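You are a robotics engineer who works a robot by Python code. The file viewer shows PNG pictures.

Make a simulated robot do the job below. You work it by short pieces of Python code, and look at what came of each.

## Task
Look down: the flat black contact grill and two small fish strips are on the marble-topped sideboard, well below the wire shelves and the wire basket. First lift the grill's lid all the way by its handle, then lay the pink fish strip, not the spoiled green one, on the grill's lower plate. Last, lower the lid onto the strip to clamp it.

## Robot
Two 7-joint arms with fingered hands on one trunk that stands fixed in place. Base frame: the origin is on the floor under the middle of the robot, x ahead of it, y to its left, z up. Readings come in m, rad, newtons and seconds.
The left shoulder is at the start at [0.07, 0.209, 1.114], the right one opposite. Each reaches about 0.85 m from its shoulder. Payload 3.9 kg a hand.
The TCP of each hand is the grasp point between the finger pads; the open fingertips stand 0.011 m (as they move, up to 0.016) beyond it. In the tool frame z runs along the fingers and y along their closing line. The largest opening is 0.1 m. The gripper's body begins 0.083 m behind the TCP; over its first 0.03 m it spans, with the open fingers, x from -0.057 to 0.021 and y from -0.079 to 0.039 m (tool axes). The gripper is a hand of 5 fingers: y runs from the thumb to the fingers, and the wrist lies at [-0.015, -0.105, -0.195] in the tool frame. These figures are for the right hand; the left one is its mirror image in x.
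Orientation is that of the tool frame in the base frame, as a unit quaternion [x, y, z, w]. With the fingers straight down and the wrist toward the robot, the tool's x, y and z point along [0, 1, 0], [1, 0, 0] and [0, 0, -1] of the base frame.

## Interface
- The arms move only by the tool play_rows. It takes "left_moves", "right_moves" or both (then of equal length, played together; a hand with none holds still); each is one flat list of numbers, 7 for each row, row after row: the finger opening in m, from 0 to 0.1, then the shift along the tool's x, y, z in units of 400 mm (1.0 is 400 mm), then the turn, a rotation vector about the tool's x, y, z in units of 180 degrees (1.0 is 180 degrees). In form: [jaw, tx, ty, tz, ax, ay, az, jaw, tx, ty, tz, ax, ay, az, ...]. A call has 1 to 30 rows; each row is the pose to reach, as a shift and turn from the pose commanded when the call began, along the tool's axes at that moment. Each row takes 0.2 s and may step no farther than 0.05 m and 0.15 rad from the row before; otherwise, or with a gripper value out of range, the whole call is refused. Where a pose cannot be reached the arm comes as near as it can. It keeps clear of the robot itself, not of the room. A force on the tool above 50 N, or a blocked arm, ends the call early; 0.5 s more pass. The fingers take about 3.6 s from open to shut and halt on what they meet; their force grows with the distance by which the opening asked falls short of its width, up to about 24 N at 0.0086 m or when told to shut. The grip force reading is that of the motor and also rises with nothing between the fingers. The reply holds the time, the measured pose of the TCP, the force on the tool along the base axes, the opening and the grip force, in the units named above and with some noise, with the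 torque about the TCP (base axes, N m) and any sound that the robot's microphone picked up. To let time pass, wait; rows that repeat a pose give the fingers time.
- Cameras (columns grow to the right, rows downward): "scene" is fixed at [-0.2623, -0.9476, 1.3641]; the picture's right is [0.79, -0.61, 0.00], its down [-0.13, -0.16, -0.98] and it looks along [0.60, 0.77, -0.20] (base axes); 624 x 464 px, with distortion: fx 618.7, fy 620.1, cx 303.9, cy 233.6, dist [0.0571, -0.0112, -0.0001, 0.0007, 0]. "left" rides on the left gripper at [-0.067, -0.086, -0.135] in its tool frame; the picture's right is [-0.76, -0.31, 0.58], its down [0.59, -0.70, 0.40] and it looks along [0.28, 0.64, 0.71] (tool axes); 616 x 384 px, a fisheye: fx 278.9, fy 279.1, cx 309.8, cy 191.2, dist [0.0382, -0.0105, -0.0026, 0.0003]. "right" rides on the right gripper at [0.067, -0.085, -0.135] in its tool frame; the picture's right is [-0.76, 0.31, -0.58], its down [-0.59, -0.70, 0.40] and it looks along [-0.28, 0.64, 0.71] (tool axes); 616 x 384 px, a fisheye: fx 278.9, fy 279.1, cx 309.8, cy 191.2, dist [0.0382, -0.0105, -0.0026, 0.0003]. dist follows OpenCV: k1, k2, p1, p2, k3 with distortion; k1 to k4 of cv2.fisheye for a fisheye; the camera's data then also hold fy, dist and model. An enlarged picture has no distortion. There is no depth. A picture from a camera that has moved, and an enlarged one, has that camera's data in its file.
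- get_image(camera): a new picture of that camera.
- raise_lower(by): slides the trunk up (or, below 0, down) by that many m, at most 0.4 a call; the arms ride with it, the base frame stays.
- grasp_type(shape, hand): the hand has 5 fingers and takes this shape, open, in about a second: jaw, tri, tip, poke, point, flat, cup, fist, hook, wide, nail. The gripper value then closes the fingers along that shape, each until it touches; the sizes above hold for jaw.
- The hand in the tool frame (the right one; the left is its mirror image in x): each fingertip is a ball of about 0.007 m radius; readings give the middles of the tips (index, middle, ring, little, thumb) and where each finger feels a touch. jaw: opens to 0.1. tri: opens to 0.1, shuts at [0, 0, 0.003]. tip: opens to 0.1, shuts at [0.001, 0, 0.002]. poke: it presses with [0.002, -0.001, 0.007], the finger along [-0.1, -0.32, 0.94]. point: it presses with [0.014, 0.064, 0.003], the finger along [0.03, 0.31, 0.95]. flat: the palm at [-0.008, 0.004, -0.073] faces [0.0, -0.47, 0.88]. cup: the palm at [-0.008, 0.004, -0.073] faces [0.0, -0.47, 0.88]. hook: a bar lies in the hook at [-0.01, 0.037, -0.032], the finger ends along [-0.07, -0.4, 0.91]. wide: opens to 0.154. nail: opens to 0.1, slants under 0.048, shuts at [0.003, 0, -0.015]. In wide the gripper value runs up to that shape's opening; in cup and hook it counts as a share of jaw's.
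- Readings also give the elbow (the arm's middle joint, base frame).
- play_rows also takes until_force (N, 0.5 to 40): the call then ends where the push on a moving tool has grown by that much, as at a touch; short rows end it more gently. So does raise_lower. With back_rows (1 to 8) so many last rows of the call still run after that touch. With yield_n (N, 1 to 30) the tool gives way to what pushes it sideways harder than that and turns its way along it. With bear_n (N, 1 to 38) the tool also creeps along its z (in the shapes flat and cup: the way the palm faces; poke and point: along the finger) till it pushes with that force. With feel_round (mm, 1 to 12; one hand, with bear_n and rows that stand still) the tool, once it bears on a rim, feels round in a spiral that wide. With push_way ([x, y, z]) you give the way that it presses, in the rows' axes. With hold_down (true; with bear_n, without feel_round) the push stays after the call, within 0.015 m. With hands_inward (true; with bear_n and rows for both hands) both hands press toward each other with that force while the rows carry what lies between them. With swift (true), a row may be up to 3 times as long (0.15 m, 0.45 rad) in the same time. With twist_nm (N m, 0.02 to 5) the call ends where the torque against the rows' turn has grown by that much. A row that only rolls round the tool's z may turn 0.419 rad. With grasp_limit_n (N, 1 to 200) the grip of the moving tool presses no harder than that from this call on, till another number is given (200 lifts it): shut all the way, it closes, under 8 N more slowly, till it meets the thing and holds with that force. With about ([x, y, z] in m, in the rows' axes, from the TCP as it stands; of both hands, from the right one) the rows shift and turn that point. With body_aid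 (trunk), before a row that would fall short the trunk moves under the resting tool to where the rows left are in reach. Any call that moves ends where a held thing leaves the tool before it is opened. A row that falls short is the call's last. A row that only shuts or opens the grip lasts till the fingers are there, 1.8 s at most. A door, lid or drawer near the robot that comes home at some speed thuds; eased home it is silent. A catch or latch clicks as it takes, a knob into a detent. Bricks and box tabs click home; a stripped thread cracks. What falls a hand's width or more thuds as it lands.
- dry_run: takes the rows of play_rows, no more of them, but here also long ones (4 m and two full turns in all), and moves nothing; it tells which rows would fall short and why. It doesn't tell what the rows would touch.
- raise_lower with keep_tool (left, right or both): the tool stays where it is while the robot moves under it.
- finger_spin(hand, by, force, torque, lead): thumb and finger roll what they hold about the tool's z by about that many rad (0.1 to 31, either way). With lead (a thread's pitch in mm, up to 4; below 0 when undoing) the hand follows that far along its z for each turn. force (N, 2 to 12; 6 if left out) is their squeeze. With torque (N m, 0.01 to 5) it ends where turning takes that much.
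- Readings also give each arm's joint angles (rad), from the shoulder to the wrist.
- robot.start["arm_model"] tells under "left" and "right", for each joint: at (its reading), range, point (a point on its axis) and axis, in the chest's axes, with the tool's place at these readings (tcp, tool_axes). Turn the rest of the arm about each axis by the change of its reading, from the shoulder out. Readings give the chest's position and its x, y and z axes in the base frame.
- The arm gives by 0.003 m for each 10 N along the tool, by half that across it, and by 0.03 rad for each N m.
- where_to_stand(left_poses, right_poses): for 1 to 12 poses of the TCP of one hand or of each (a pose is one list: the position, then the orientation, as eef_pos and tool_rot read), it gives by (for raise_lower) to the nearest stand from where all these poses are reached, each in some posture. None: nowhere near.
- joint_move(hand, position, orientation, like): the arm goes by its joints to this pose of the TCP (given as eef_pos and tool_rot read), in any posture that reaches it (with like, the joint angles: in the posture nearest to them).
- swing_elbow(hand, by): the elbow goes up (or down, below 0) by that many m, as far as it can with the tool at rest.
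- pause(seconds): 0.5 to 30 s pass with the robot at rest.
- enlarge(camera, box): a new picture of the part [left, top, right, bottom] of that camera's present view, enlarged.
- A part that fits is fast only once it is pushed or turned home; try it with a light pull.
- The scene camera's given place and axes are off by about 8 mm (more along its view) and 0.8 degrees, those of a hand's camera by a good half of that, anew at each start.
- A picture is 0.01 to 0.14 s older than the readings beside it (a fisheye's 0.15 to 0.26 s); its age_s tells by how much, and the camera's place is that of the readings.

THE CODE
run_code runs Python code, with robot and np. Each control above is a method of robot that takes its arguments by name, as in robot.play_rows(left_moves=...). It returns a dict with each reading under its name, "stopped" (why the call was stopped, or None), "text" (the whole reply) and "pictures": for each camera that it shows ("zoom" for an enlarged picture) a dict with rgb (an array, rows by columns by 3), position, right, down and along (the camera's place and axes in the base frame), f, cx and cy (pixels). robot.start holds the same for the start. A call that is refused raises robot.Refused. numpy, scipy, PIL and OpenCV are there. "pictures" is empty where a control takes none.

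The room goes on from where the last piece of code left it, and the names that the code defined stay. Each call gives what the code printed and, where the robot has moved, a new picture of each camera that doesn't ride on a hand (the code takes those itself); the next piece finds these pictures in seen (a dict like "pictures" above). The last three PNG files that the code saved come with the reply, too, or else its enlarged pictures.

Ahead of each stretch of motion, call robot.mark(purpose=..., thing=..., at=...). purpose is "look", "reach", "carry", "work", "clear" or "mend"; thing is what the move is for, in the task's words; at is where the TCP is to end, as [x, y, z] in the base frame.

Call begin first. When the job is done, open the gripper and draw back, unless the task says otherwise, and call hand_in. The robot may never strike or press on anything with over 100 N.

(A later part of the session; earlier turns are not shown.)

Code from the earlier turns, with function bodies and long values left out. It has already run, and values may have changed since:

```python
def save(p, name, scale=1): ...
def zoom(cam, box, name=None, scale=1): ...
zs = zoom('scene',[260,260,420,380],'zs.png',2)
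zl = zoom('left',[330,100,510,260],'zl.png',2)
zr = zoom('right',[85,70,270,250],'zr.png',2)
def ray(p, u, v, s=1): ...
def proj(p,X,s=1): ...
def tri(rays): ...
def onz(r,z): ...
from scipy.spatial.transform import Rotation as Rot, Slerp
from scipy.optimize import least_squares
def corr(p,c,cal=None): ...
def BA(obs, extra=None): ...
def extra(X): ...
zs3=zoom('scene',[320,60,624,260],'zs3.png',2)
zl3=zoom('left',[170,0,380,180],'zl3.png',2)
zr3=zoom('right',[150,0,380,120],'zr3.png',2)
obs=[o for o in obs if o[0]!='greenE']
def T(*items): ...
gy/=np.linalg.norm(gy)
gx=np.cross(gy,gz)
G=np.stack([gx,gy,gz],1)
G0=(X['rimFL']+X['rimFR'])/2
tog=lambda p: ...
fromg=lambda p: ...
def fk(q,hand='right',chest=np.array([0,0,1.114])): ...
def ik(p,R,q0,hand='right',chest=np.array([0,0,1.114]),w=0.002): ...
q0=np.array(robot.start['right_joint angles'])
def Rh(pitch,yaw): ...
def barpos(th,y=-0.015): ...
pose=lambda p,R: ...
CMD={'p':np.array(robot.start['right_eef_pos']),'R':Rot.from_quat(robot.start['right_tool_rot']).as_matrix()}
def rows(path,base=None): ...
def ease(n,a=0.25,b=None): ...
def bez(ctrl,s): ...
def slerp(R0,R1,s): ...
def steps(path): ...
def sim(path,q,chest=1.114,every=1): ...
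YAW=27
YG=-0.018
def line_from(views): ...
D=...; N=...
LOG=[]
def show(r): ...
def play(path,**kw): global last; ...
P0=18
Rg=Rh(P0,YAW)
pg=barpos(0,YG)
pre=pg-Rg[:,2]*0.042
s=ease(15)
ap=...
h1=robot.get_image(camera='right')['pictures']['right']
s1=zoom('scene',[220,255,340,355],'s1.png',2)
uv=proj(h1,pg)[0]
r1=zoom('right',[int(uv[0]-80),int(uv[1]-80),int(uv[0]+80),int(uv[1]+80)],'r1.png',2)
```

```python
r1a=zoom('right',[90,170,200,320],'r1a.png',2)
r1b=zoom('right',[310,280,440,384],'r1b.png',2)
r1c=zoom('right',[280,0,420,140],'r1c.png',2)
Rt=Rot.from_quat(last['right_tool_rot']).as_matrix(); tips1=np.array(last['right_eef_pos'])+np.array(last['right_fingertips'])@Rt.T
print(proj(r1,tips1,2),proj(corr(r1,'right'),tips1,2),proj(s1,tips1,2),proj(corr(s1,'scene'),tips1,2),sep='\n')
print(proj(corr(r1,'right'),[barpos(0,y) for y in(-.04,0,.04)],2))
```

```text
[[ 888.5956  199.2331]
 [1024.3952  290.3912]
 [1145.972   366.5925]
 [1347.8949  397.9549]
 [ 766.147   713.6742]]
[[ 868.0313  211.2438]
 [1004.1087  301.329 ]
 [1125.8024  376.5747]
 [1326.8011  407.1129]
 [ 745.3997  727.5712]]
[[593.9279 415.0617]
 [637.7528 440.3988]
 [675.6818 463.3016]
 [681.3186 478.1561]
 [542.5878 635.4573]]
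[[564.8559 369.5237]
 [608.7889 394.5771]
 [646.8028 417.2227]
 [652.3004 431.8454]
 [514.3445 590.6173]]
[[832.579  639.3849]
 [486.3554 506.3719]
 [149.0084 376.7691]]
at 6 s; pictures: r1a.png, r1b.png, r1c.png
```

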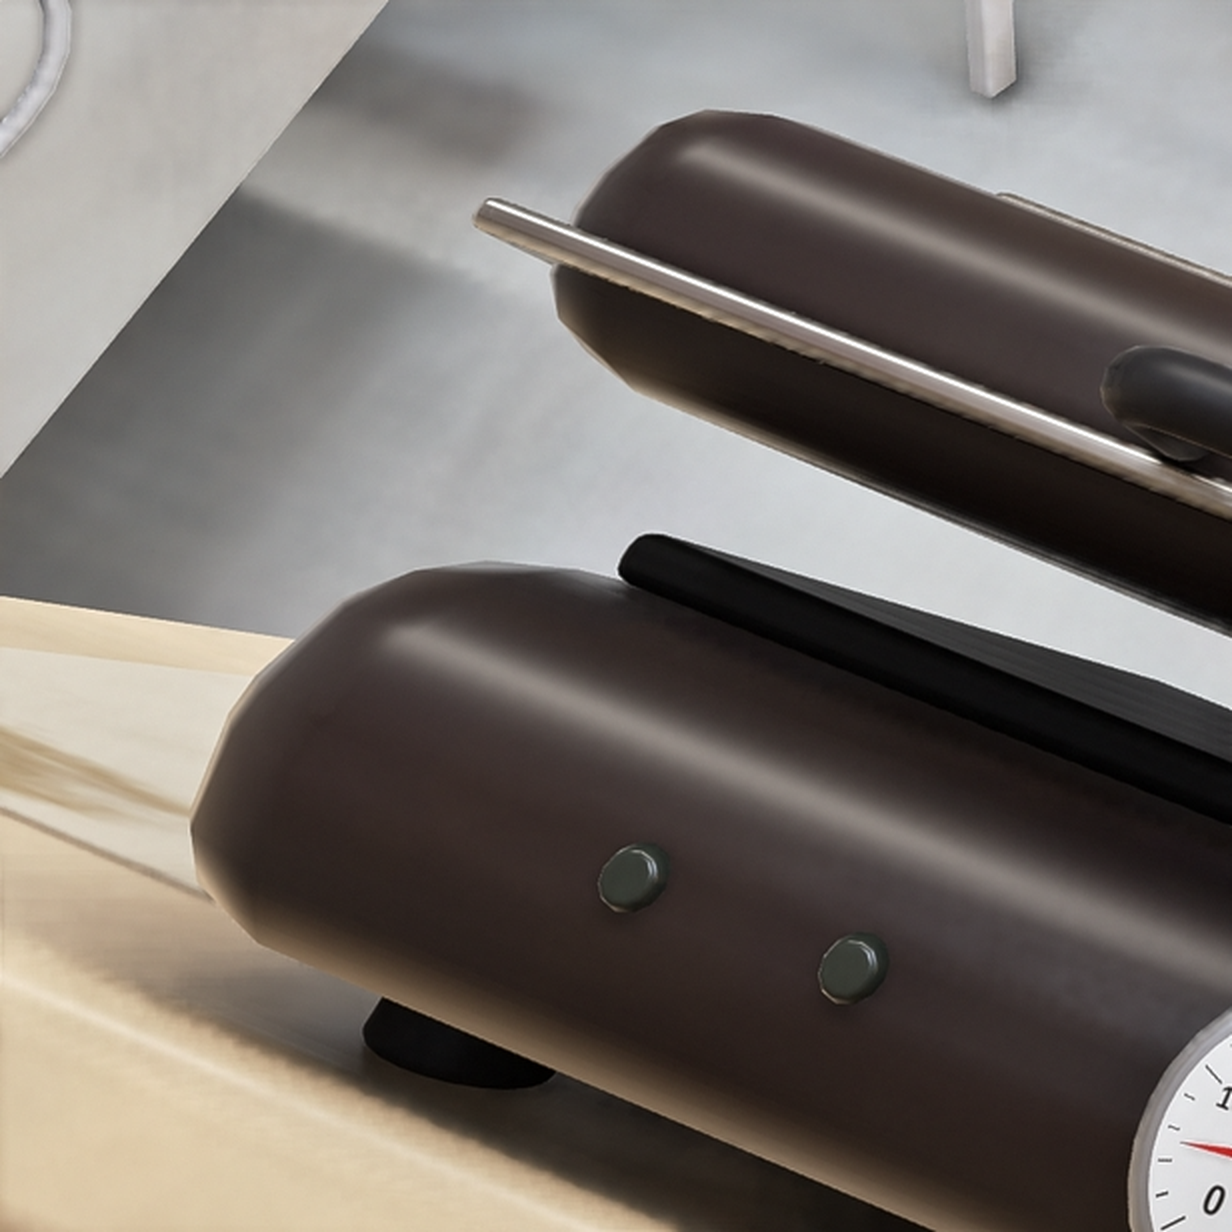

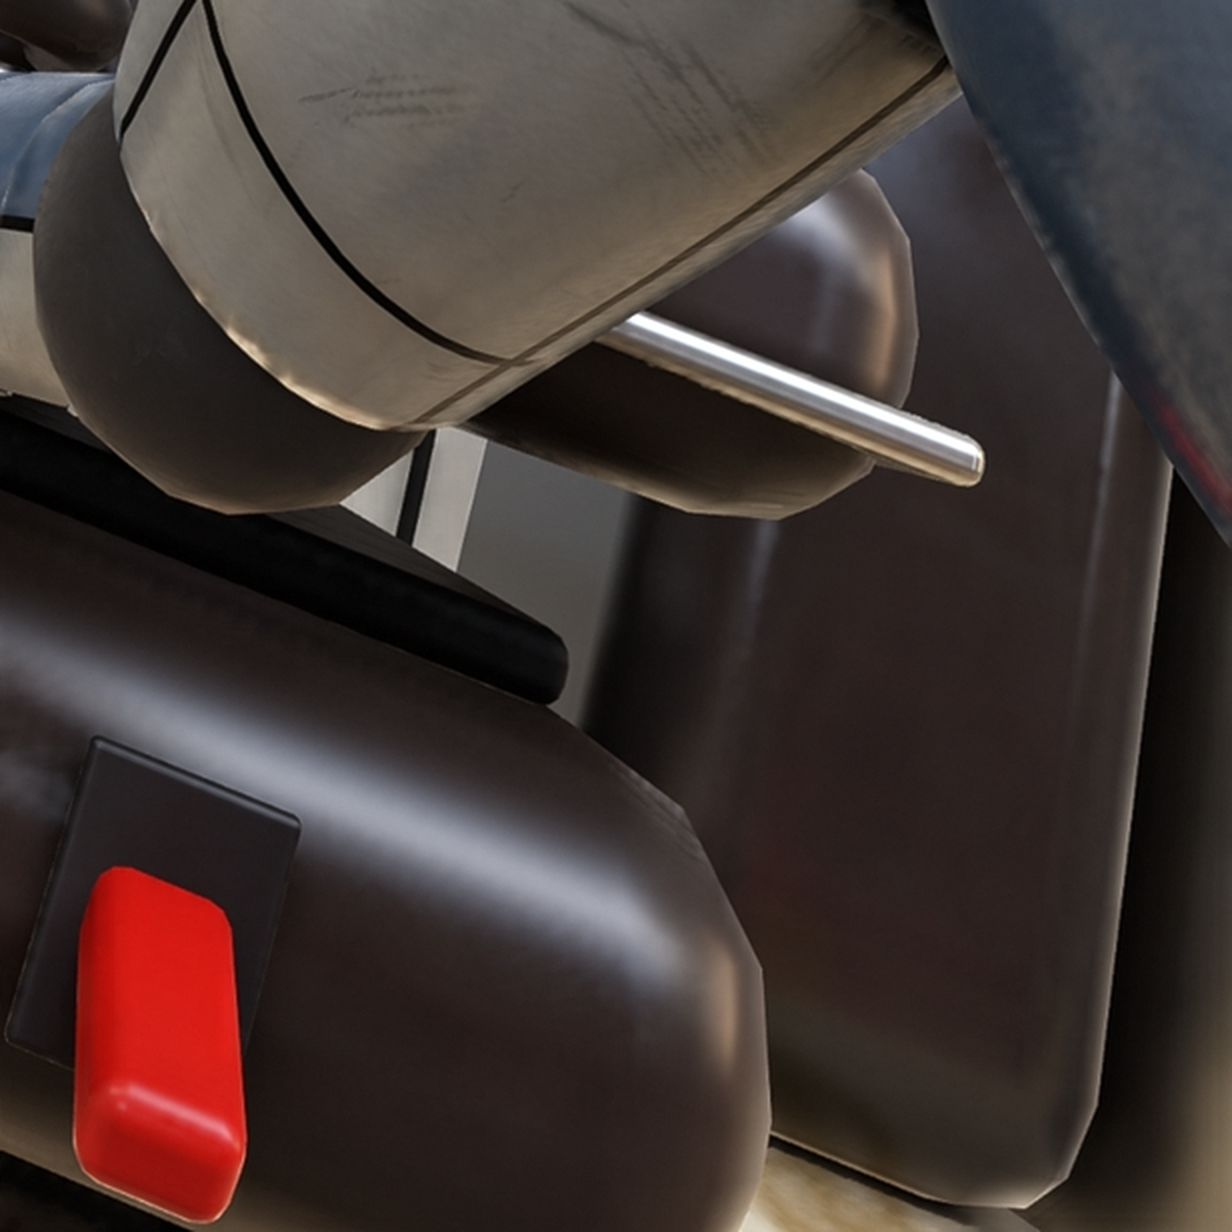

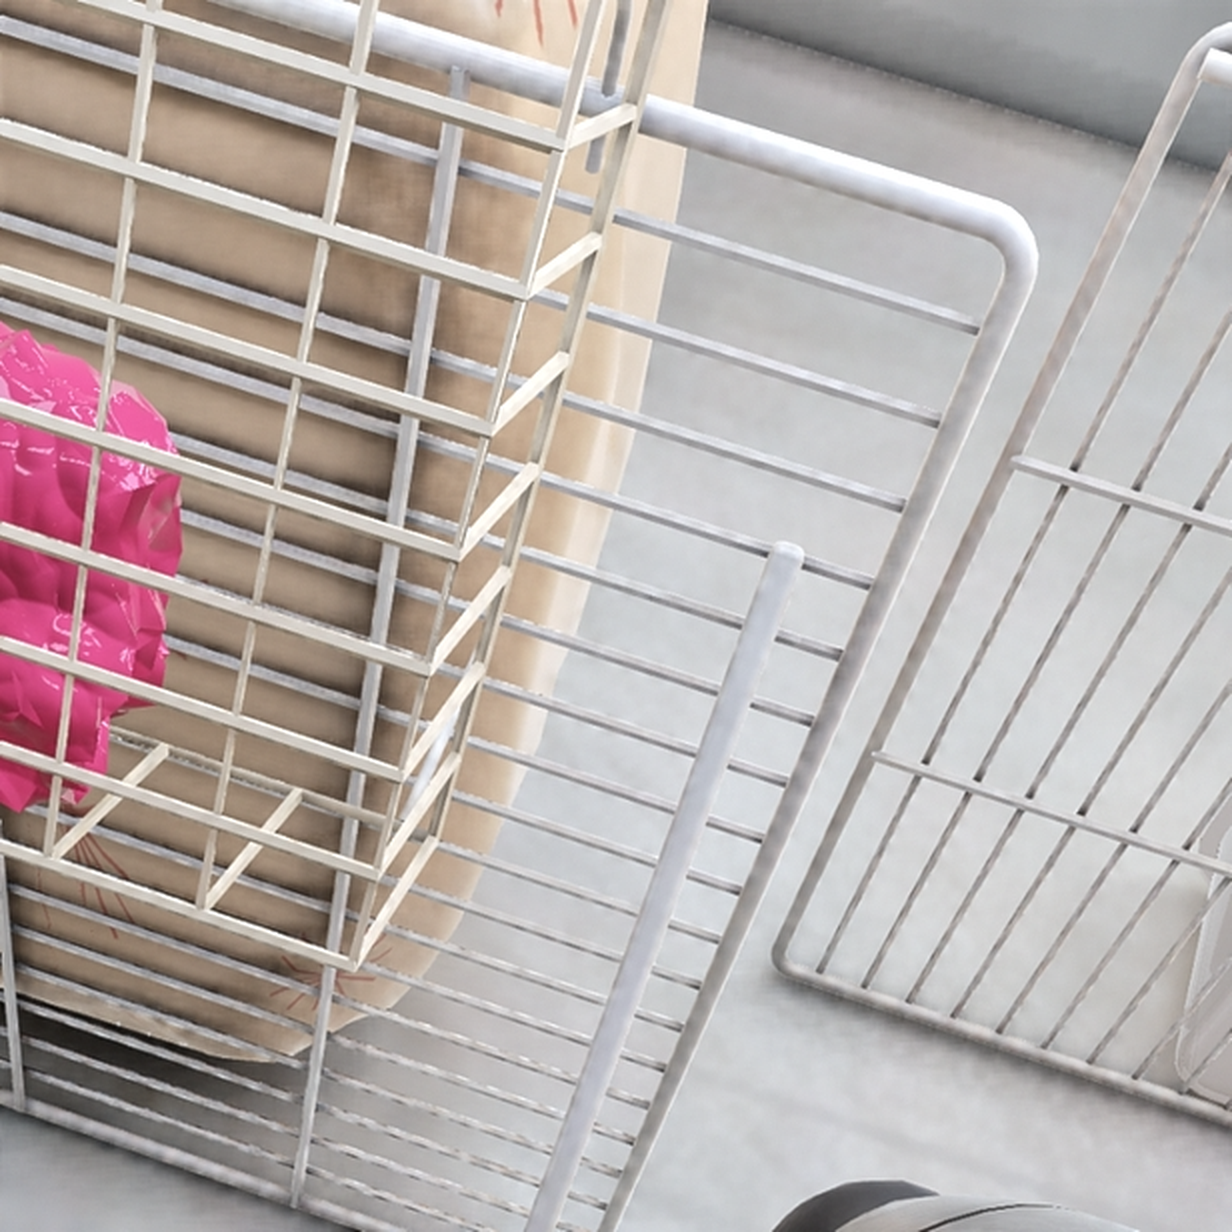

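```python
obs+=[('rimFL','right',r1a,484,206,2),('rimFR','right',r1b,980,452,2),('baskBB','right',r1c,356,967,2),('baskTB','right',r1c,437,842,2),('topFL','right',r1a,1000,194,2)]
obs+=[('led1','scene',zs,199,485,2),('led2','scene',zs,223,517,2),('led1','right',r1a,627,880,2),('led2','right',r1a,848,971,2),('led2','right',zr,331,669,2)]
KN=[('right',r1,tips1[0],870,258),('right',r1,tips1[1],997,345),('right',r1,tips1[2],1130,420),('right',r1,tips1[4],735,765),('scene',s1,tips1[3],658,455)]
def BA2(obs,KN,sig=0.0015):
    names=sorted({o[0] for o in obs})
    X0=[tri([ray(o[2],o[3],o[4],o[5]) for o in obs if o[0]==n])[0] for n in names]
    def unpack(x):
        return {c:x[6*i:6*i+6] for i,c in enumerate(('scene','left','right'))},{n:x[18+3*i:21+3*i] for i,n in enumerate(names)}
    def f(x):
        cal,X=unpack(x); r=[]
        for n,c,z,u,v,s in obs:
            r+=list((proj(corr(z,c,cal),X[n],s)[0]-[u,v])/s/z['f']/(0.001 if c=='scene' else 0.0025))
        for c,z,Xk,u,v in KN:
            r+=list((proj(corr(z,c,cal),Xk,2)[0]-[u,v])/2/z['f']*np.linalg.norm(Xk-z['position'])/sig)
        r+=list(cal['scene']/np.array([.005,.005,.008,.008,.008,.008]))
        for c in('left','right'): r+=list(cal[c]/np.array([.003,.003,.004,.005,.005,.005]))
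        return np.array(r+extra(X))
    s=least_squares(f,np.r_[np.zeros(18),np.ravel(X0)])
    print('rms',np.sqrt(np.mean(s.fun[:2*len(obs)]**2)), 'max',np.abs(s.fun[:2*len(obs)]).max(), s.fun[2*len(obs):2*len(obs)+2*len(KN)])
    return unpack(s.x)
for kn in ([],KN):
    cal,X2=BA2(obs,kn); print(cal)
    for k in ('hL','hR','rimFL','rimFR','rimBR','topFR','topBL','hingeL','hingeR','baskBB','strutW','knobw'): print(k,tog(X2[k]))
    CAL=cal
    print('hc',tog(T(('scene',zs,143,305),('left',zl,378,1013),('right',zr,255,615))[0]),tog(T(('scene',zs,222,408),('left',zl,660,974),('right',zr,420,843))[0]))
    N,D=line_from([('scene',zs,[(150,318),(208,392)]),('left',zl,[(410,1016),(630,984)]),('right',zr,[(270,645),(390,818)]),('right',r1,[(200,383),(850,632)])])
    for y in (-.02,.02):
        x=np.linalg.lstsq(np.vstack([N,gy*10]),np.r_[D,10*(y+gy@G0)],rcond=None)[0]; print('bar',tog(x),(N@x-D).round(4))
```

```text
rms 0.2246303903862885 max 0.8322280128707875 []
{'scene': array([ 0.0038,  0.0035,  0.0104, -0.0042,  0.0039,  0.0031]), 'left': array([ 0.0001,  0.0004, -0.0011, -0.0021,  0.0004, -0.0004]), 'right': array([ 0.0016, -0.003 ,  0.0007,  0.0003,  0.0068,  0.0037])}
hL [0.002  0.0548 0.9066]
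hR [ 0.0018 -0.0562  0.9074]
rimFL [0.0023 0.1604 0.9005]
rimFR [ 0.002  -0.1612  0.9006]
rimBR [ 0.2736 -0.1622  0.9076]
topFR [ 0.0414 -0.1196  0.935 ]
topBL [0.2405 0.1192 0.9343]
hingeL [0.3076 0.0967 0.9007]
hingeR [ 0.3059 -0.1006  0.903 ]
baskBB [0.1487 0.0291 1.2098]
strutW [ 0.5436 -0.0414  1.1179]
knobw [ 0.1206 -0.3943  0.877 ]
hc [-0.0261  0.0504  0.9068] [-0.0276 -0.0519  0.9088]
bar [-0.0288 -0.02    0.9076] [-0.0002  0.0002 -0.      0.0001]
bar [-0.0285  0.02    0.9077] [-0.0001  0.      0.0001  0.    ]
rms 0.23367067075204606 max 0.8108240289331203 [-0.0921 -0.5532  0.5519 -0.3969 -0.2311 -0.4226  0.6141  0.6433 -1.025
 -0.559 ]
{'scene': array([ 0.0029,  0.0019,  0.0119, -0.0044,  0.0033,  0.0047]), 'left': array([-0.0015,  0.0006, -0.0012, -0.0038,  0.0001,  0.0002]), 'right': array([ 0.0011, -0.0053,  0.    , -0.0009,  0.005 ,  0.0031])}
hL [0.0007 0.0566 0.9078]
hR [ 0.0005 -0.0543  0.9085]
rimFL [0.0009 0.1621 0.9016]
rimFR [ 0.0006 -0.1595  0.9019]
rimBR [ 0.272  -0.1602  0.9085]
topFR [ 0.0402 -0.1177  0.936 ]
topBL [0.2389 0.1209 0.9351]
hingeL [0.3063 0.0987 0.9009]
hingeR [ 0.3043 -0.0986  0.9037]
baskBB [0.1477 0.0309 1.2106]
strutW [ 0.5424 -0.0394  1.118 ]
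knobw [ 0.1193 -0.3921  0.8778]
hc [-0.0275  0.0521  0.908 ] [-0.0289 -0.0501  0.91  ]
bar [-0.0302 -0.02    0.9088] [-0.0003  0.0001  0.0001  0.0001]
bar [-0.0298  0.02    0.9088] [-0.0002 -0.      0.0002  0.0001]
at 6 s; pictures: none, as the robot has not moved
```

```python
X=X2
HG=np.array([0.283,0,0.893]); BAR=np.array([-0.030,0,0.909]); YG=-0.016; DZ=0.004
def grasp(th,pitch,yaw=None,dz=None):
    R=Rh(pitch,YAW if yaw is None else yaw)
    return barpos(th,YG)+R[:,2]*(DZ if dz is None else dz), R
pg,Rg=grasp(0,P0)
s=ease(5)
path=[(0.04+(0.024-0.04)*t,CMD['p']+(pg-CMD['p'])*t,Rg) for t in s]+[(0.0,pg,Rg)]
robot.mark(purpose='reach',thing="the grill lid's handle",at=list(map(float,pg)))
r=play(path,grasp_limit_n=15)
def handzoom(name,half=80):
    return zoom('right',[300-half,255-half,300+half,255+half],name,2)
r2=handzoom('r2.png')
s2=zoom('scene',[220,255,340,355],'s2.png',2)
l2=zoom('left',[380,200,480,290],'l2.png',2)
```

```text
stopped None clock 8.6
pos [0.529  0.1203 0.9061] g [-0.0236 -0.0134  0.9061] err [ 0.0031 -0.0004 -0.0018] roterr [ 0.0027 -0.0019 -0.0024]
F g [ 3.9556  0.0594 -0.2   ]
left_eef_pos: [0.4084, 0.1463, 1.3573]
left_ft_force: [0.6, 0.5, 1.0]
right_tool_rot: [0.574, 0.557, 0.476, 0.367]
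right_ft_force: [3.7, -1.4, -0.2]
right_ft_torque: [-0.04, 0.01, 0.03]
right_gripper_width: 0.0031
right_gripper_force: 14.6
right_shape: jaw
right_fingertips: [[0.0063, 0.0098, 0.0033], [-0.0109, 0.0028, 0.0024], [-0.0282, 0.0056, 0.0013], [-0.0434, 0.0198, -0.0116], [0.0001, -0.0051, 0.0013]]
right_touch: [[0.0067, 0.0072, -0.0015], [-0.0084, 0.0043, -0.006], [-0.0333, 0.0104, -0.0193], -, [0.0008, -0.0021, -0.0028]]
right_joint angles: [1.117, 0.133, 1.227, 1.662, -1.614, 2.22, -1.941]
right_elbow: [0.3244, -0.2191, 0.98]
right joints allow a turn about the tool's z of: [2.793, -2.618]
trunk travel left (down, up): [-0.756, 0.084]
chest position: [0.0014, 0.0006, 1.1158]
at 9 s; pictures: scene, r2.png, s2.png, l2.png
```

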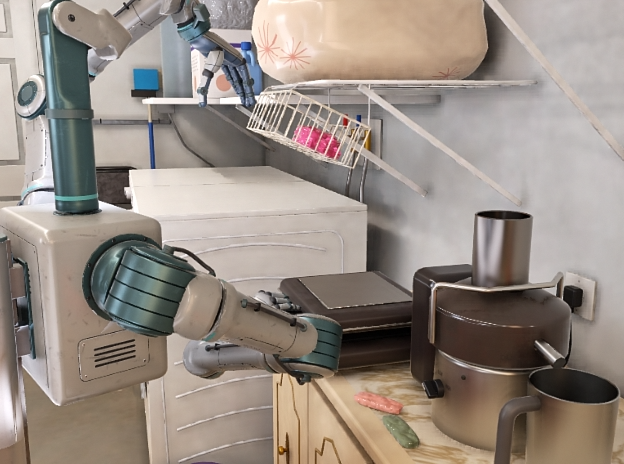

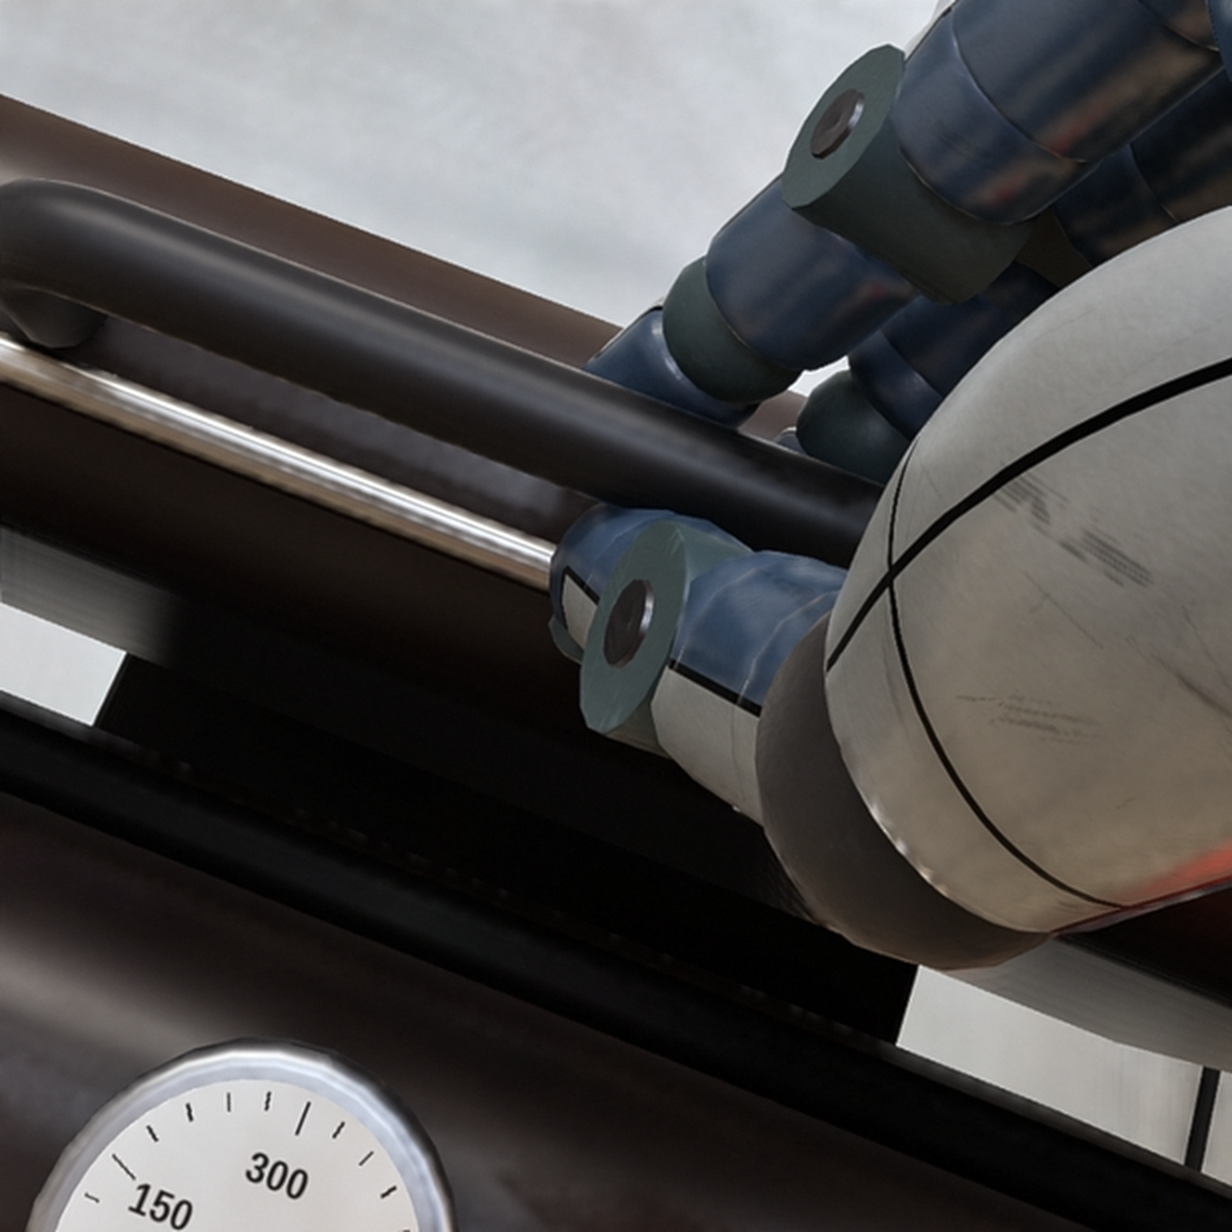

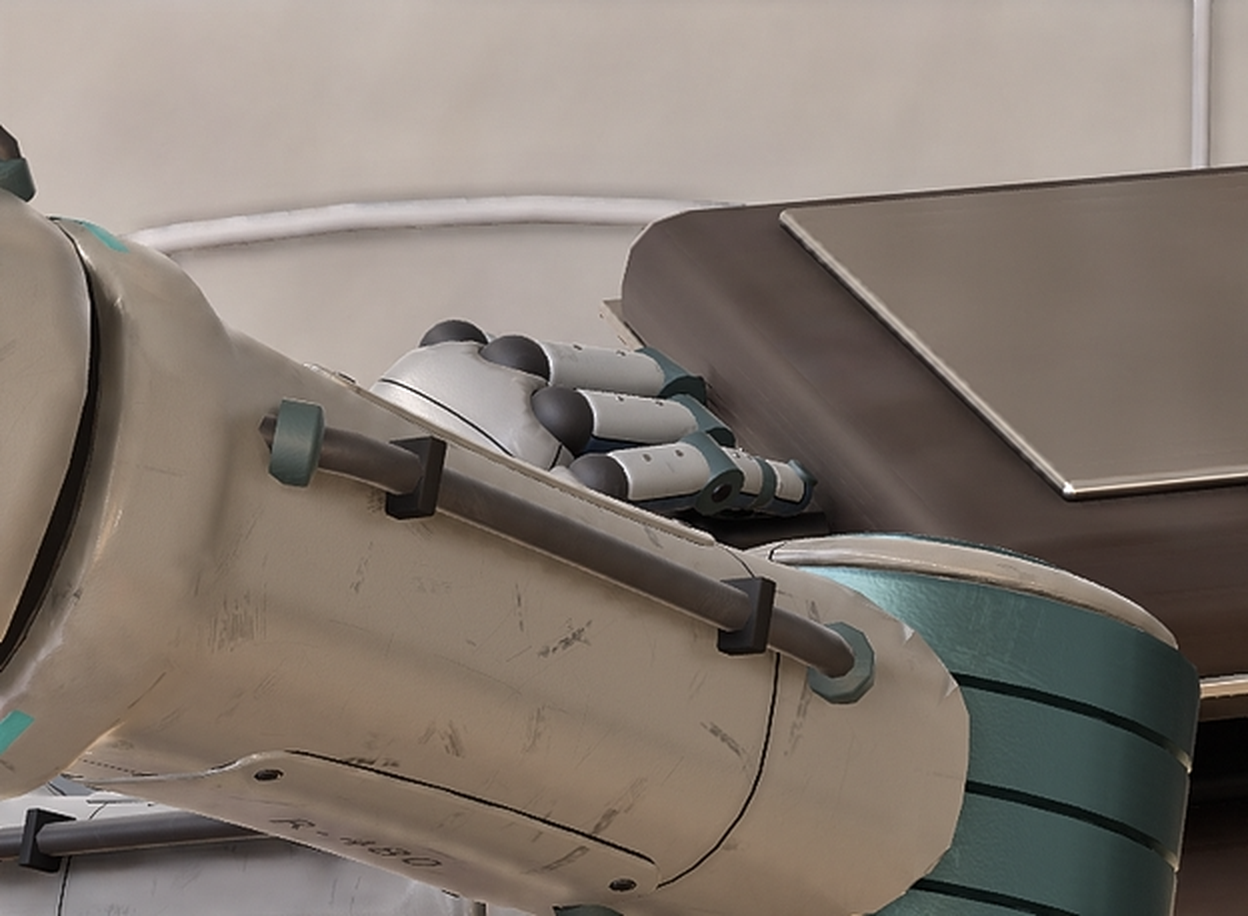

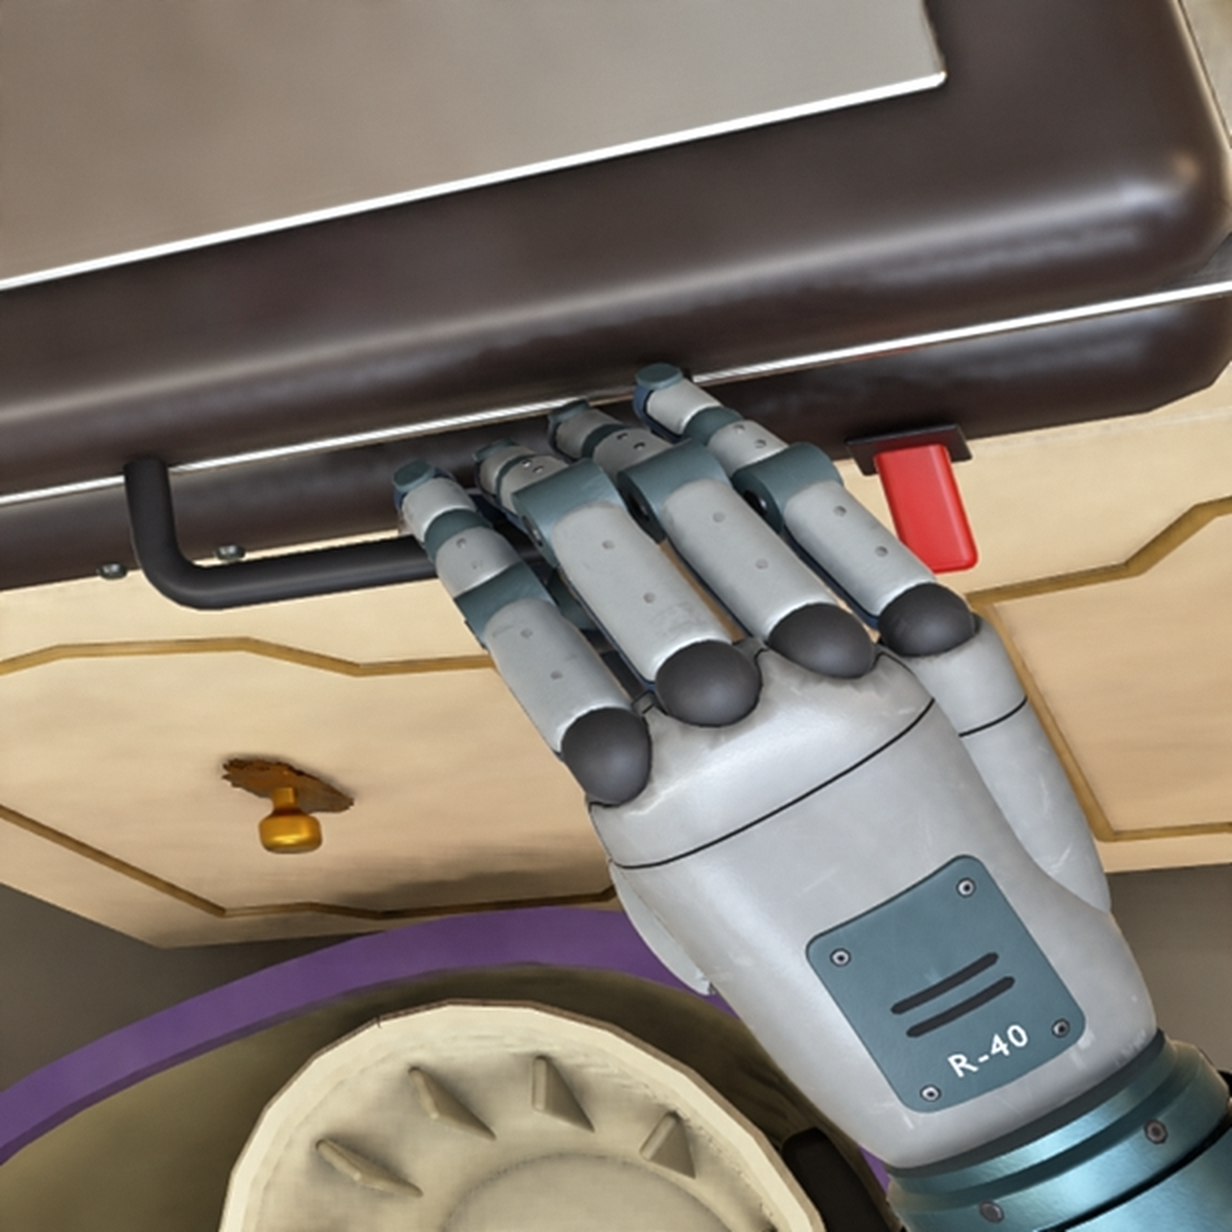

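```python
DZ=0.007
ths=40*ease(9,0.3,0.2)
path=[(0.0,*grasp(t,P0)) for t in ths]
print(steps(path))
robot.mark(purpose='work',thing="the grill's lid",at=list(map(float,grasp(90,P0)[0])))
r=play(path)
r3=handzoom('r3.png')
s3=zoom('scene',[250,170,440,380],'s3.png',2)
l3=zoom('left',[330,80,530,270],'l3.png',2)
```

```text
(np.float64(0.032400448102196895), 0.0)
stopped None clock 11.0
pos [0.6068 0.092  1.1052] g [ 0.0592 -0.0111  1.1052] err [0.0004 0.0017 0.0007] roterr [-0.0001 -0.0028 -0.0033]
F g [-3.0103 -0.5458 -4.7   ]
left_eef_pos: [0.4065, 0.1474, 1.3569]
left_ft_force: [-0.8, 0.6, -0.3]
right_tool_rot: [0.573, 0.556, 0.476, 0.368]
right_ft_force: [-3.0, 0.6, -4.7]
right_ft_torque: [-0.04, -0.08, -0.15]
right_gripper_width: 0.0022
right_gripper_force: 15.4
right_shape: jaw
right_fingertips: [[0.0064, 0.0073, 0.0018], [-0.0105, 0.0016, 0.0038], [-0.0275, 0.0, -0.0008], [-0.0431, 0.0182, -0.0122], [-0.0003, -0.0028, 0.002]]
right_touch: [[0.0066, 0.004, -0.0041], -, [-0.0308, 0.0002, 0.0077], -, [0.0002, -0.0027, -0.0042]]
right_joint angles: [1.445, 0.311, 1.524, 1.845, -1.098, 1.869, -1.955]
right_elbow: [0.3509, -0.2691, 1.0793]
right joints allow a turn about the tool's z of: [2.094, -2.618]
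trunk travel left (down, up): [-0.756, 0.084]
chest position: [0.0001, 0.0, 1.1141]
at 11 s; pictures: scene, r3.png, s3.png, l3.png
```

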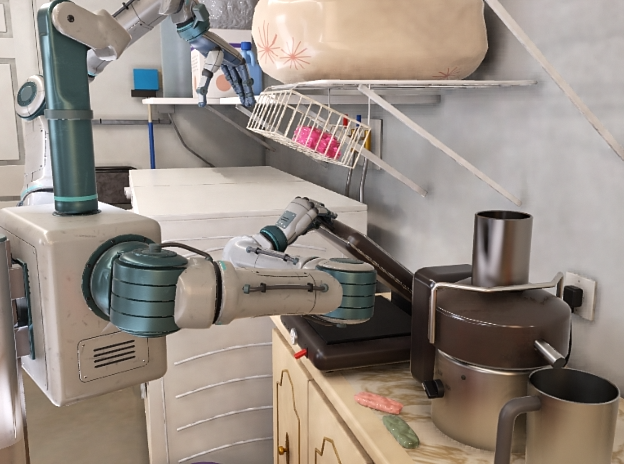

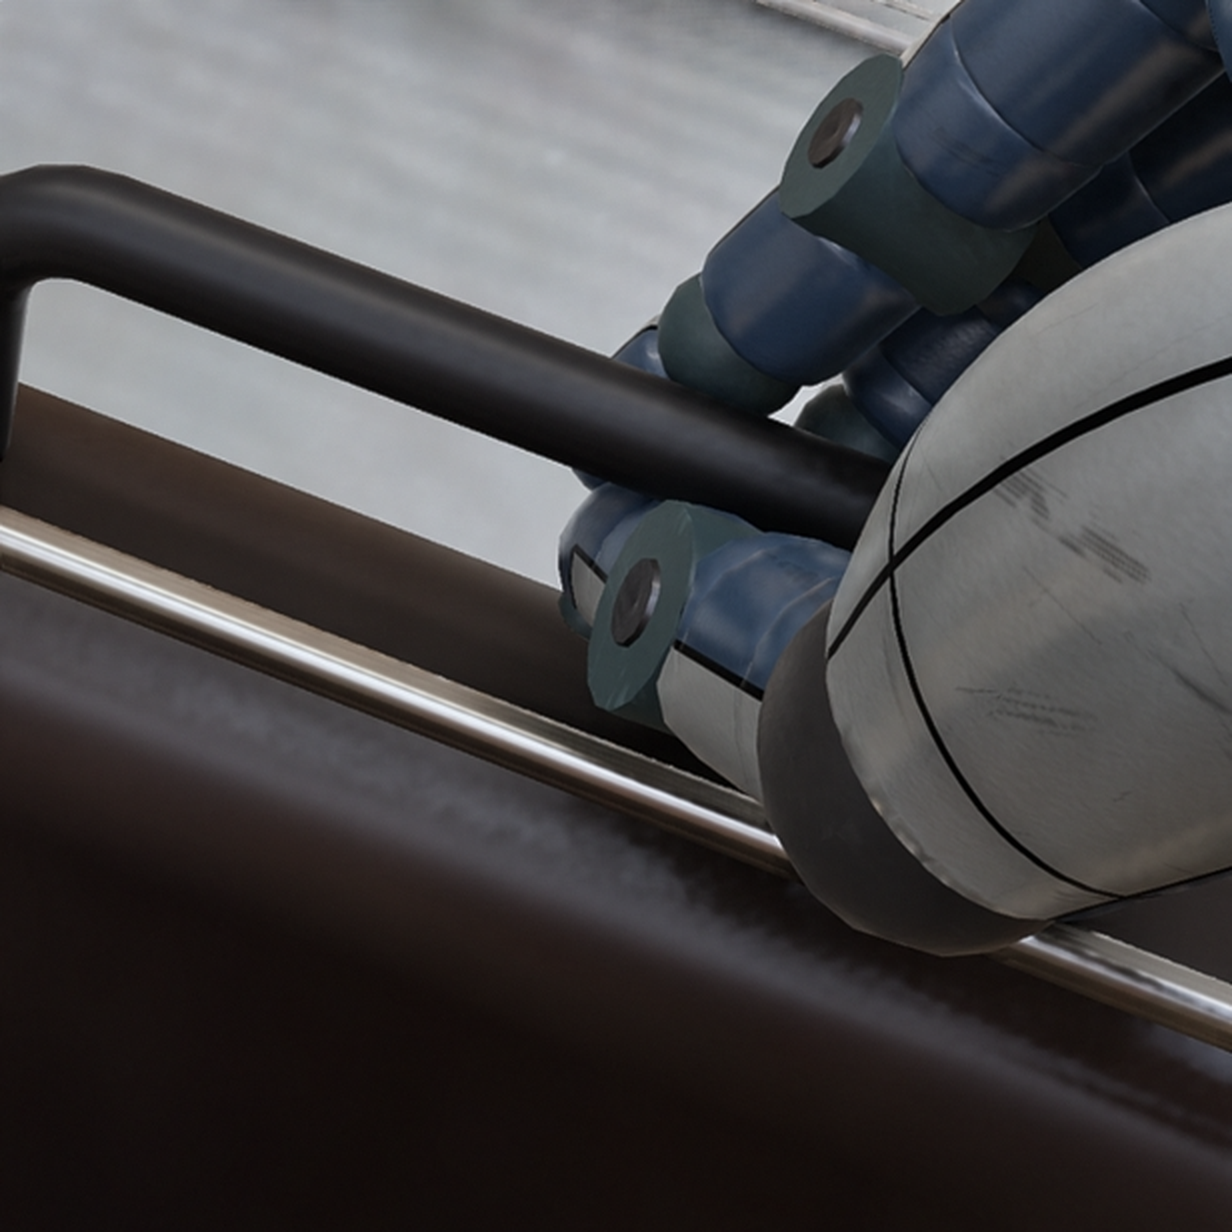

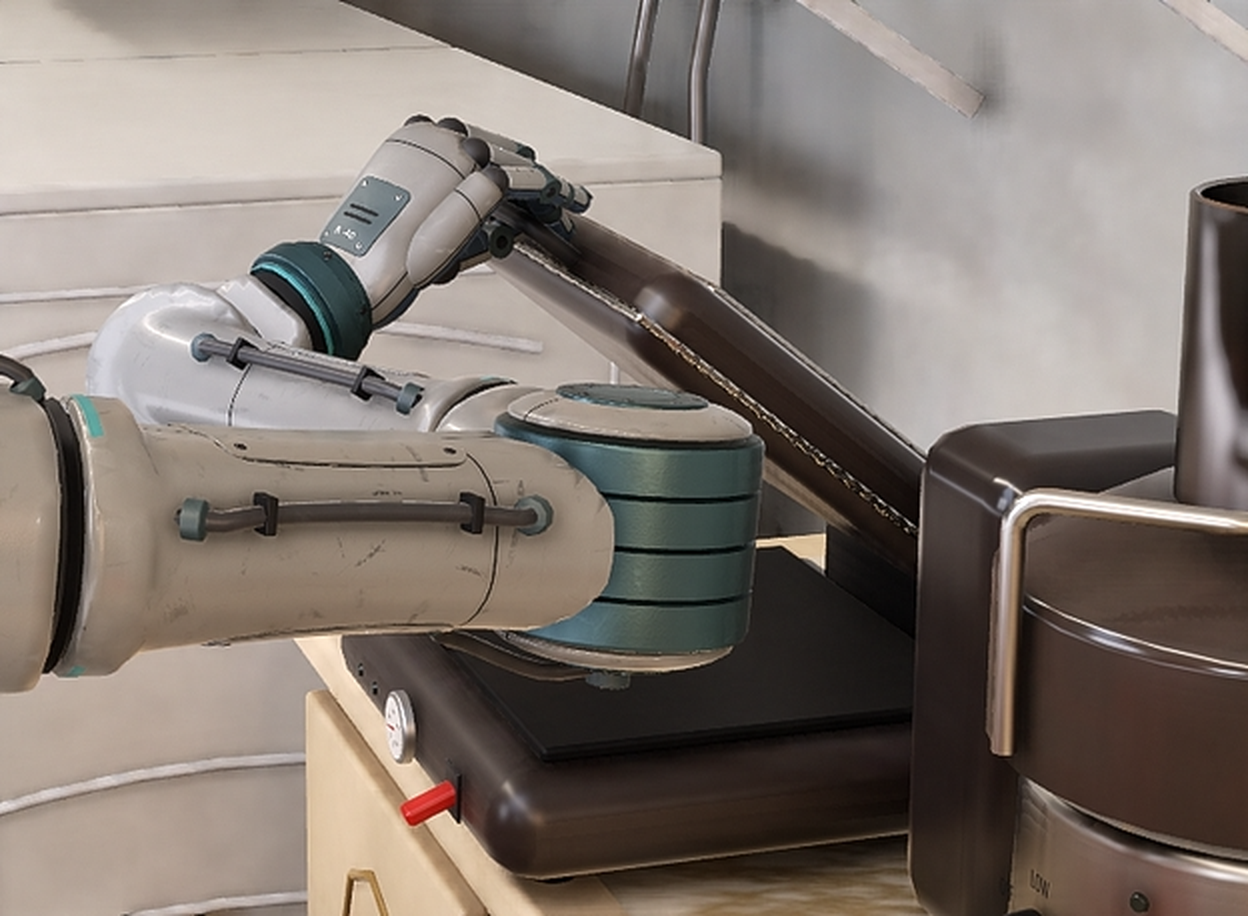

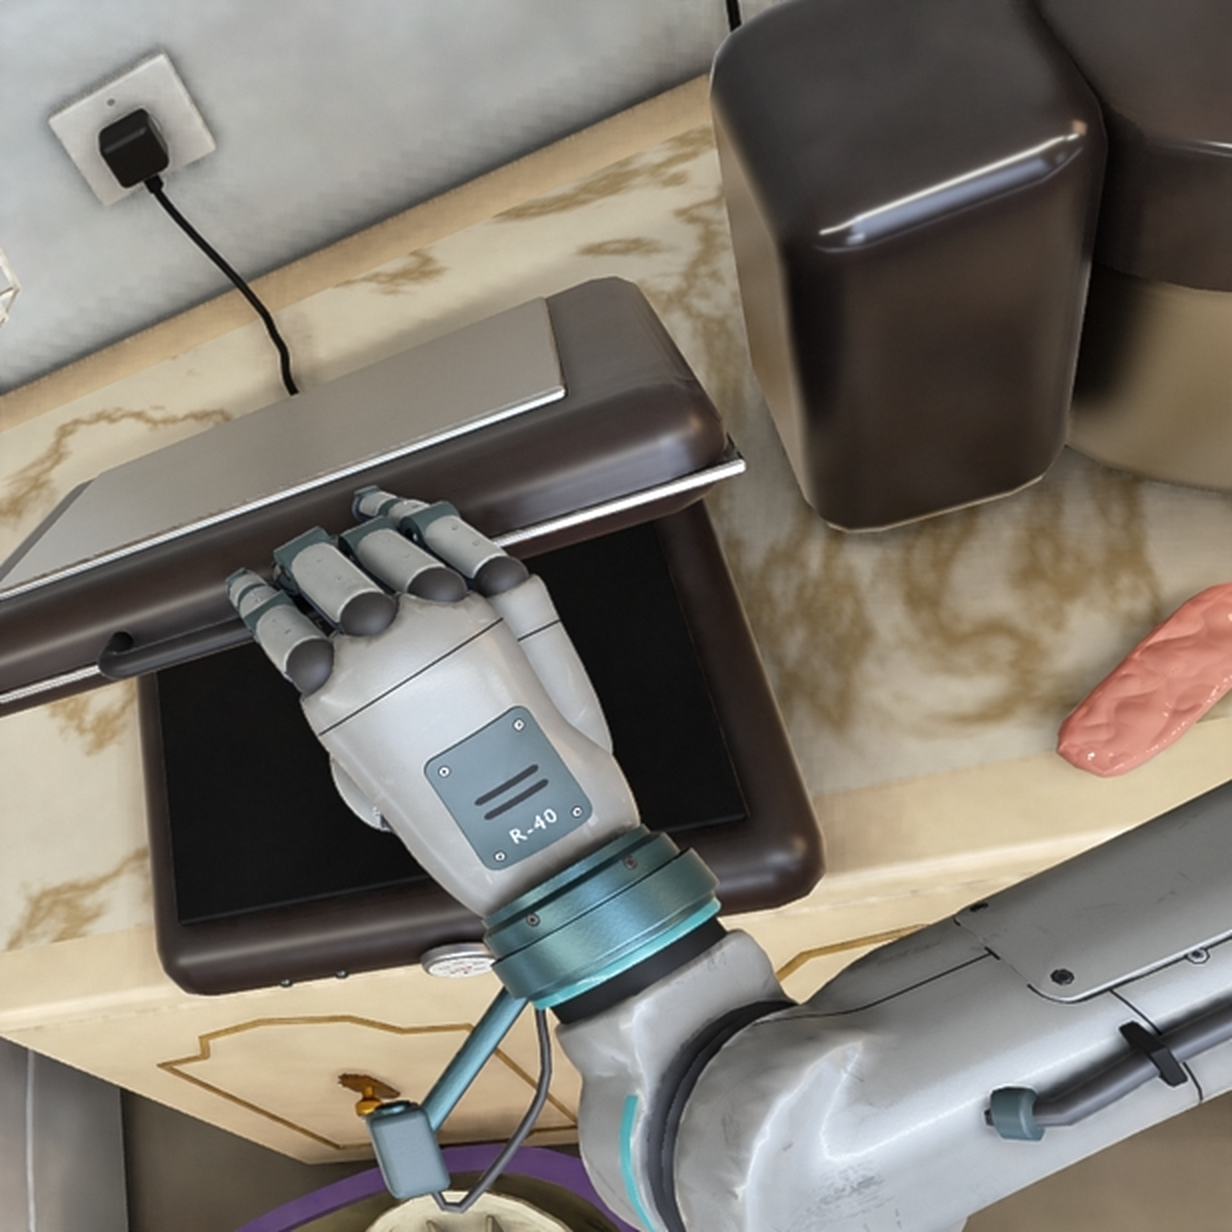

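```python
lidobs=[[('rimFR','scene',s3,637,317),('rimFR','left',l3,744,464),('topFR','left',l3,564,392),('topBR','left',l3,545,297),('topBL','left',l3,104,471),('topFR','scene',s3,717,288),('hL','left',l3,120,642)]]
def fithinge(lidobs):
    def f(x):
        H=np.array([x[0],0,x[1]]);r=[]
        for th,ob in zip(x[2:],lidobs):
            for n,c,z,u,v in ob:
                P_=fromg(H+Rot.from_euler('y',th,degrees=True).apply(tog(X[n])-H))
                r+=list((proj(corr(z,c),P_,2)[0]-[u,v])/2/z['f']*np.linalg.norm(P_-z['position'])*1000)
        return np.array(r)
    s=least_squares(f,[0.28,0.89]+[50]*len(lidobs)); return s.x,s.fun.round(1)
print(fithinge(lidobs))
Rt=Rot.from_quat(last['right_tool_rot']).as_matrix(); pt=np.array(last['right_eef_pos'])
for n,a,b in [('idxK',(417,126),(307,665)),('midK',(452,130),(368,611)),('ringK',(475,151),(436,590)),('litK',(492,180),(501,577))]:
    x,e=T(('scene',s3,*a),('left',l3,*b)); print(n,(x-pt)@Rt,tog(x),e)
print('plate',[tog(T(('scene',s3,545,750),('left',l3,748,815))[0])])
HS=np.array([[0.006,0.007,0.002,.008],[-.011,.002,.004,.008],[-.028,0,0,.008],[-.043,.018,-.012,.008],[0.009,0.021,-0.034,.011],[-.009,.028,-.031,.011],[-.027,.024,-.033,.011],[0.012,0.025,-0.072,.011],[-.007,.028,-.074,.011],[-.027,.025,-.074,.011],[0.008,-0.04,-0.07,.02],[0.067,-0.095,-0.15,.028],[-.015,-.06,-.135,.048],[-.015,-.105,-.195,.06]])
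def segd(p,a,b):
    a=np.array(a);b=np.array(b);t=np.clip((p-a)@(b-a)/((b-a)@(b-a)),0,1);return np.linalg.norm(p-a-t*(b-a))
def clear(p,R):
    S=np.array([tog(p+R@h[:3]) for h in HS])
    b=[min(segd(s,(.148,.029,1.21),(-.037,.029,1.293)),segd(s,(.148,.029,1.21),(.189,.029,1.298)),segd(s,(.148,.029,1.21),(.148,.3,1.21)))-h[3] for s,h in zip(S,HS)]
    st=[segd(s,(.12,-.04,1.396),(.543,-.04,1.118))-h[3]-.008 for s,h in zip(S,HS)]
    return round(min(b),3),int(np.argmin(b)),round(min(st),3),int(np.argmin(st))
for th in (50,60,65,70,75,80,85,90,95,100,105):
    print(th,[clear(*grasp(th,pp)) for pp in (10,18,26)])
```

```text
(array([ 0.2961,  0.8956, 38.361 ]), array([ 2.5,  0.1,  0.1,  0.4, -0.1, -1.2, -0.5, -0.3, -1.5,  1.7, -1.1,
       -0.8,  1.8,  1.2]))
idxK [ 0.0129  0.0303 -0.0762] [-0.0017 -0.0339  1.1568] [0.4, 0.4]
midK [-0.0103  0.0344 -0.0756] [ 0.01   -0.0543  1.1573] [0.5, 0.5]
ringK [-0.0302  0.0286 -0.0772] [ 0.0155 -0.0728  1.1496] [0.1, 0.1]
litK [-0.0481  0.0193 -0.0784] [ 0.0193 -0.0894  1.1386] [0.8, 0.8]
plate [array([ 0.0322, -0.1329,  0.8693])]
50 [(np.float64(0.074), 4, np.float64(0.188), 3), (np.float64(0.071), 4, np.float64(0.184), 5), (np.float64(0.068), 4, np.float64(0.181), 5)]
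60 [(np.float64(0.04), 0, np.float64(0.138), 5), (np.float64(0.04), 0, np.float64(0.135), 5), (np.float64(0.041), 4, np.float64(0.131), 5)]
65 [(np.float64(0.038), 4, np.float64(0.115), 5), (np.float64(0.038), 4, np.float64(0.111), 5), (np.float64(0.038), 4, np.float64(0.108), 5)]
70 [(np.float64(0.04), 4, np.float64(0.093), 5), (np.float64(0.041), 4, np.float64(0.09), 5), (np.float64(0.042), 4, np.float64(0.087), 5)]
75 [(np.float64(0.049), 4, np.float64(0.073), 5), (np.float64(0.051), 4, np.float64(0.069), 5), (np.float64(0.05), 10, np.float64(0.066), 5)]
80 [(np.float64(0.057), 7, np.float64(0.054), 5), (np.float64(0.056), 10, np.float64(0.051), 5), (np.float64(0.047), 11, np.float64(0.048), 5)]
85 [(np.float64(0.068), 7, np.float64(0.038), 5), (np.float64(0.054), 11, np.float64(0.034), 5), (np.float64(0.038), 11, np.float64(0.031), 5)]
90 [(np.float64(0.061), 11, np.float64(0.023), 5), (np.float64(0.045), 11, np.float64(0.019), 5), (np.float64(0.031), 11, np.float64(0.016), 5)]
95 [(np.float64(0.061), 11, np.float64(0.01), 5), (np.float64(0.042), 11, np.float64(0.007), 5), (np.float64(0.027), 11, np.float64(0.004), 5)]
100 [(np.float64(0.07), 11, np.float64(-0.0), 5), (np.float64(0.049), 11, np.float64(-0.004), 5), (np.float64(0.033), 11, np.float64(-0.006), 5)]
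105 [(np.float64(0.087), 11, np.float64(-0.008), 5), (np.float64(0.066), 11, np.float64(-0.011), 5), (np.float64(0.05), 11, np.float64(-0.013), 5)]
at 11 s; pictures: none, as the robot has not moved
```

```python
HG=np.array([0.293,0,0.894]); DZ=0.009
from scipy.optimize import minimize_scalar
def cur_th(pitch): 
    s=minimize_scalar(lambda t:np.linalg.norm(grasp(t,pitch)[0]-CMD['p']),bounds=(-5,120),method='bounded'); return s.x,s.fun
t0,e=cur_th(P0); print(t0,e)
s=ease(7,0.25,0.25)
path=[(0.0,*grasp(t0+(68-t0)*u,P0)) for u in s]
print(steps(path))
r=play(path)
r4=handzoom('r4.png')
s4=zoom('scene',[290,130,470,330],'s4.png',2)
l4=zoom('left',[310,40,510,240],'l4.png',2)
```

```text
38.79043957869706 0.0018182058776917355
(np.float64(0.031386491173558025), 0.0)
stopped None clock 12.8
pos [0.7318 0.044  1.1972] g [ 0.1931 -0.0097  1.1972] err [0.0004 0.0022 0.0006] roterr [-0.0001 -0.0005 -0.0016]
F g [-0.9392  2.1019 -7.3   ]
left_eef_pos: [0.4079, 0.1473, 1.3577]
left_ft_force: [1.1, 0.1, 0.3]
right_tool_rot: [0.573, 0.556, 0.477, 0.367]
right_ft_force: [-0.1, 2.3, -7.3]
right_ft_torque: [0.01, -0.13, -0.03]
right_gripper_width: 0.0002
right_gripper_force: 14.8
right_shape: jaw
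right_fingertips: [[0.0055, 0.0057, 0.0018], [-0.0107, 0.0003, 0.0029], [-0.0272, -0.0017, -0.0013], [-0.0431, 0.0182, -0.0122], [-0.0003, -0.0028, 0.002]]
right_touch: [-, -, -, -, [0.0009, -0.0073, -0.0176]]
right_joint angles: [1.555, 0.333, 1.686, 1.485, -0.744, 1.319, -1.738]
right_elbow: [0.3549, -0.2744, 1.112]
right joints allow a turn about the tool's z of: [5.585, -3.316]
trunk travel left (down, up): [-0.756, 0.084]
chest position: [0.0012, 0.0008, 1.1125]
at 13 s; pictures: scene, r4.png, s4.png, l4.png
```

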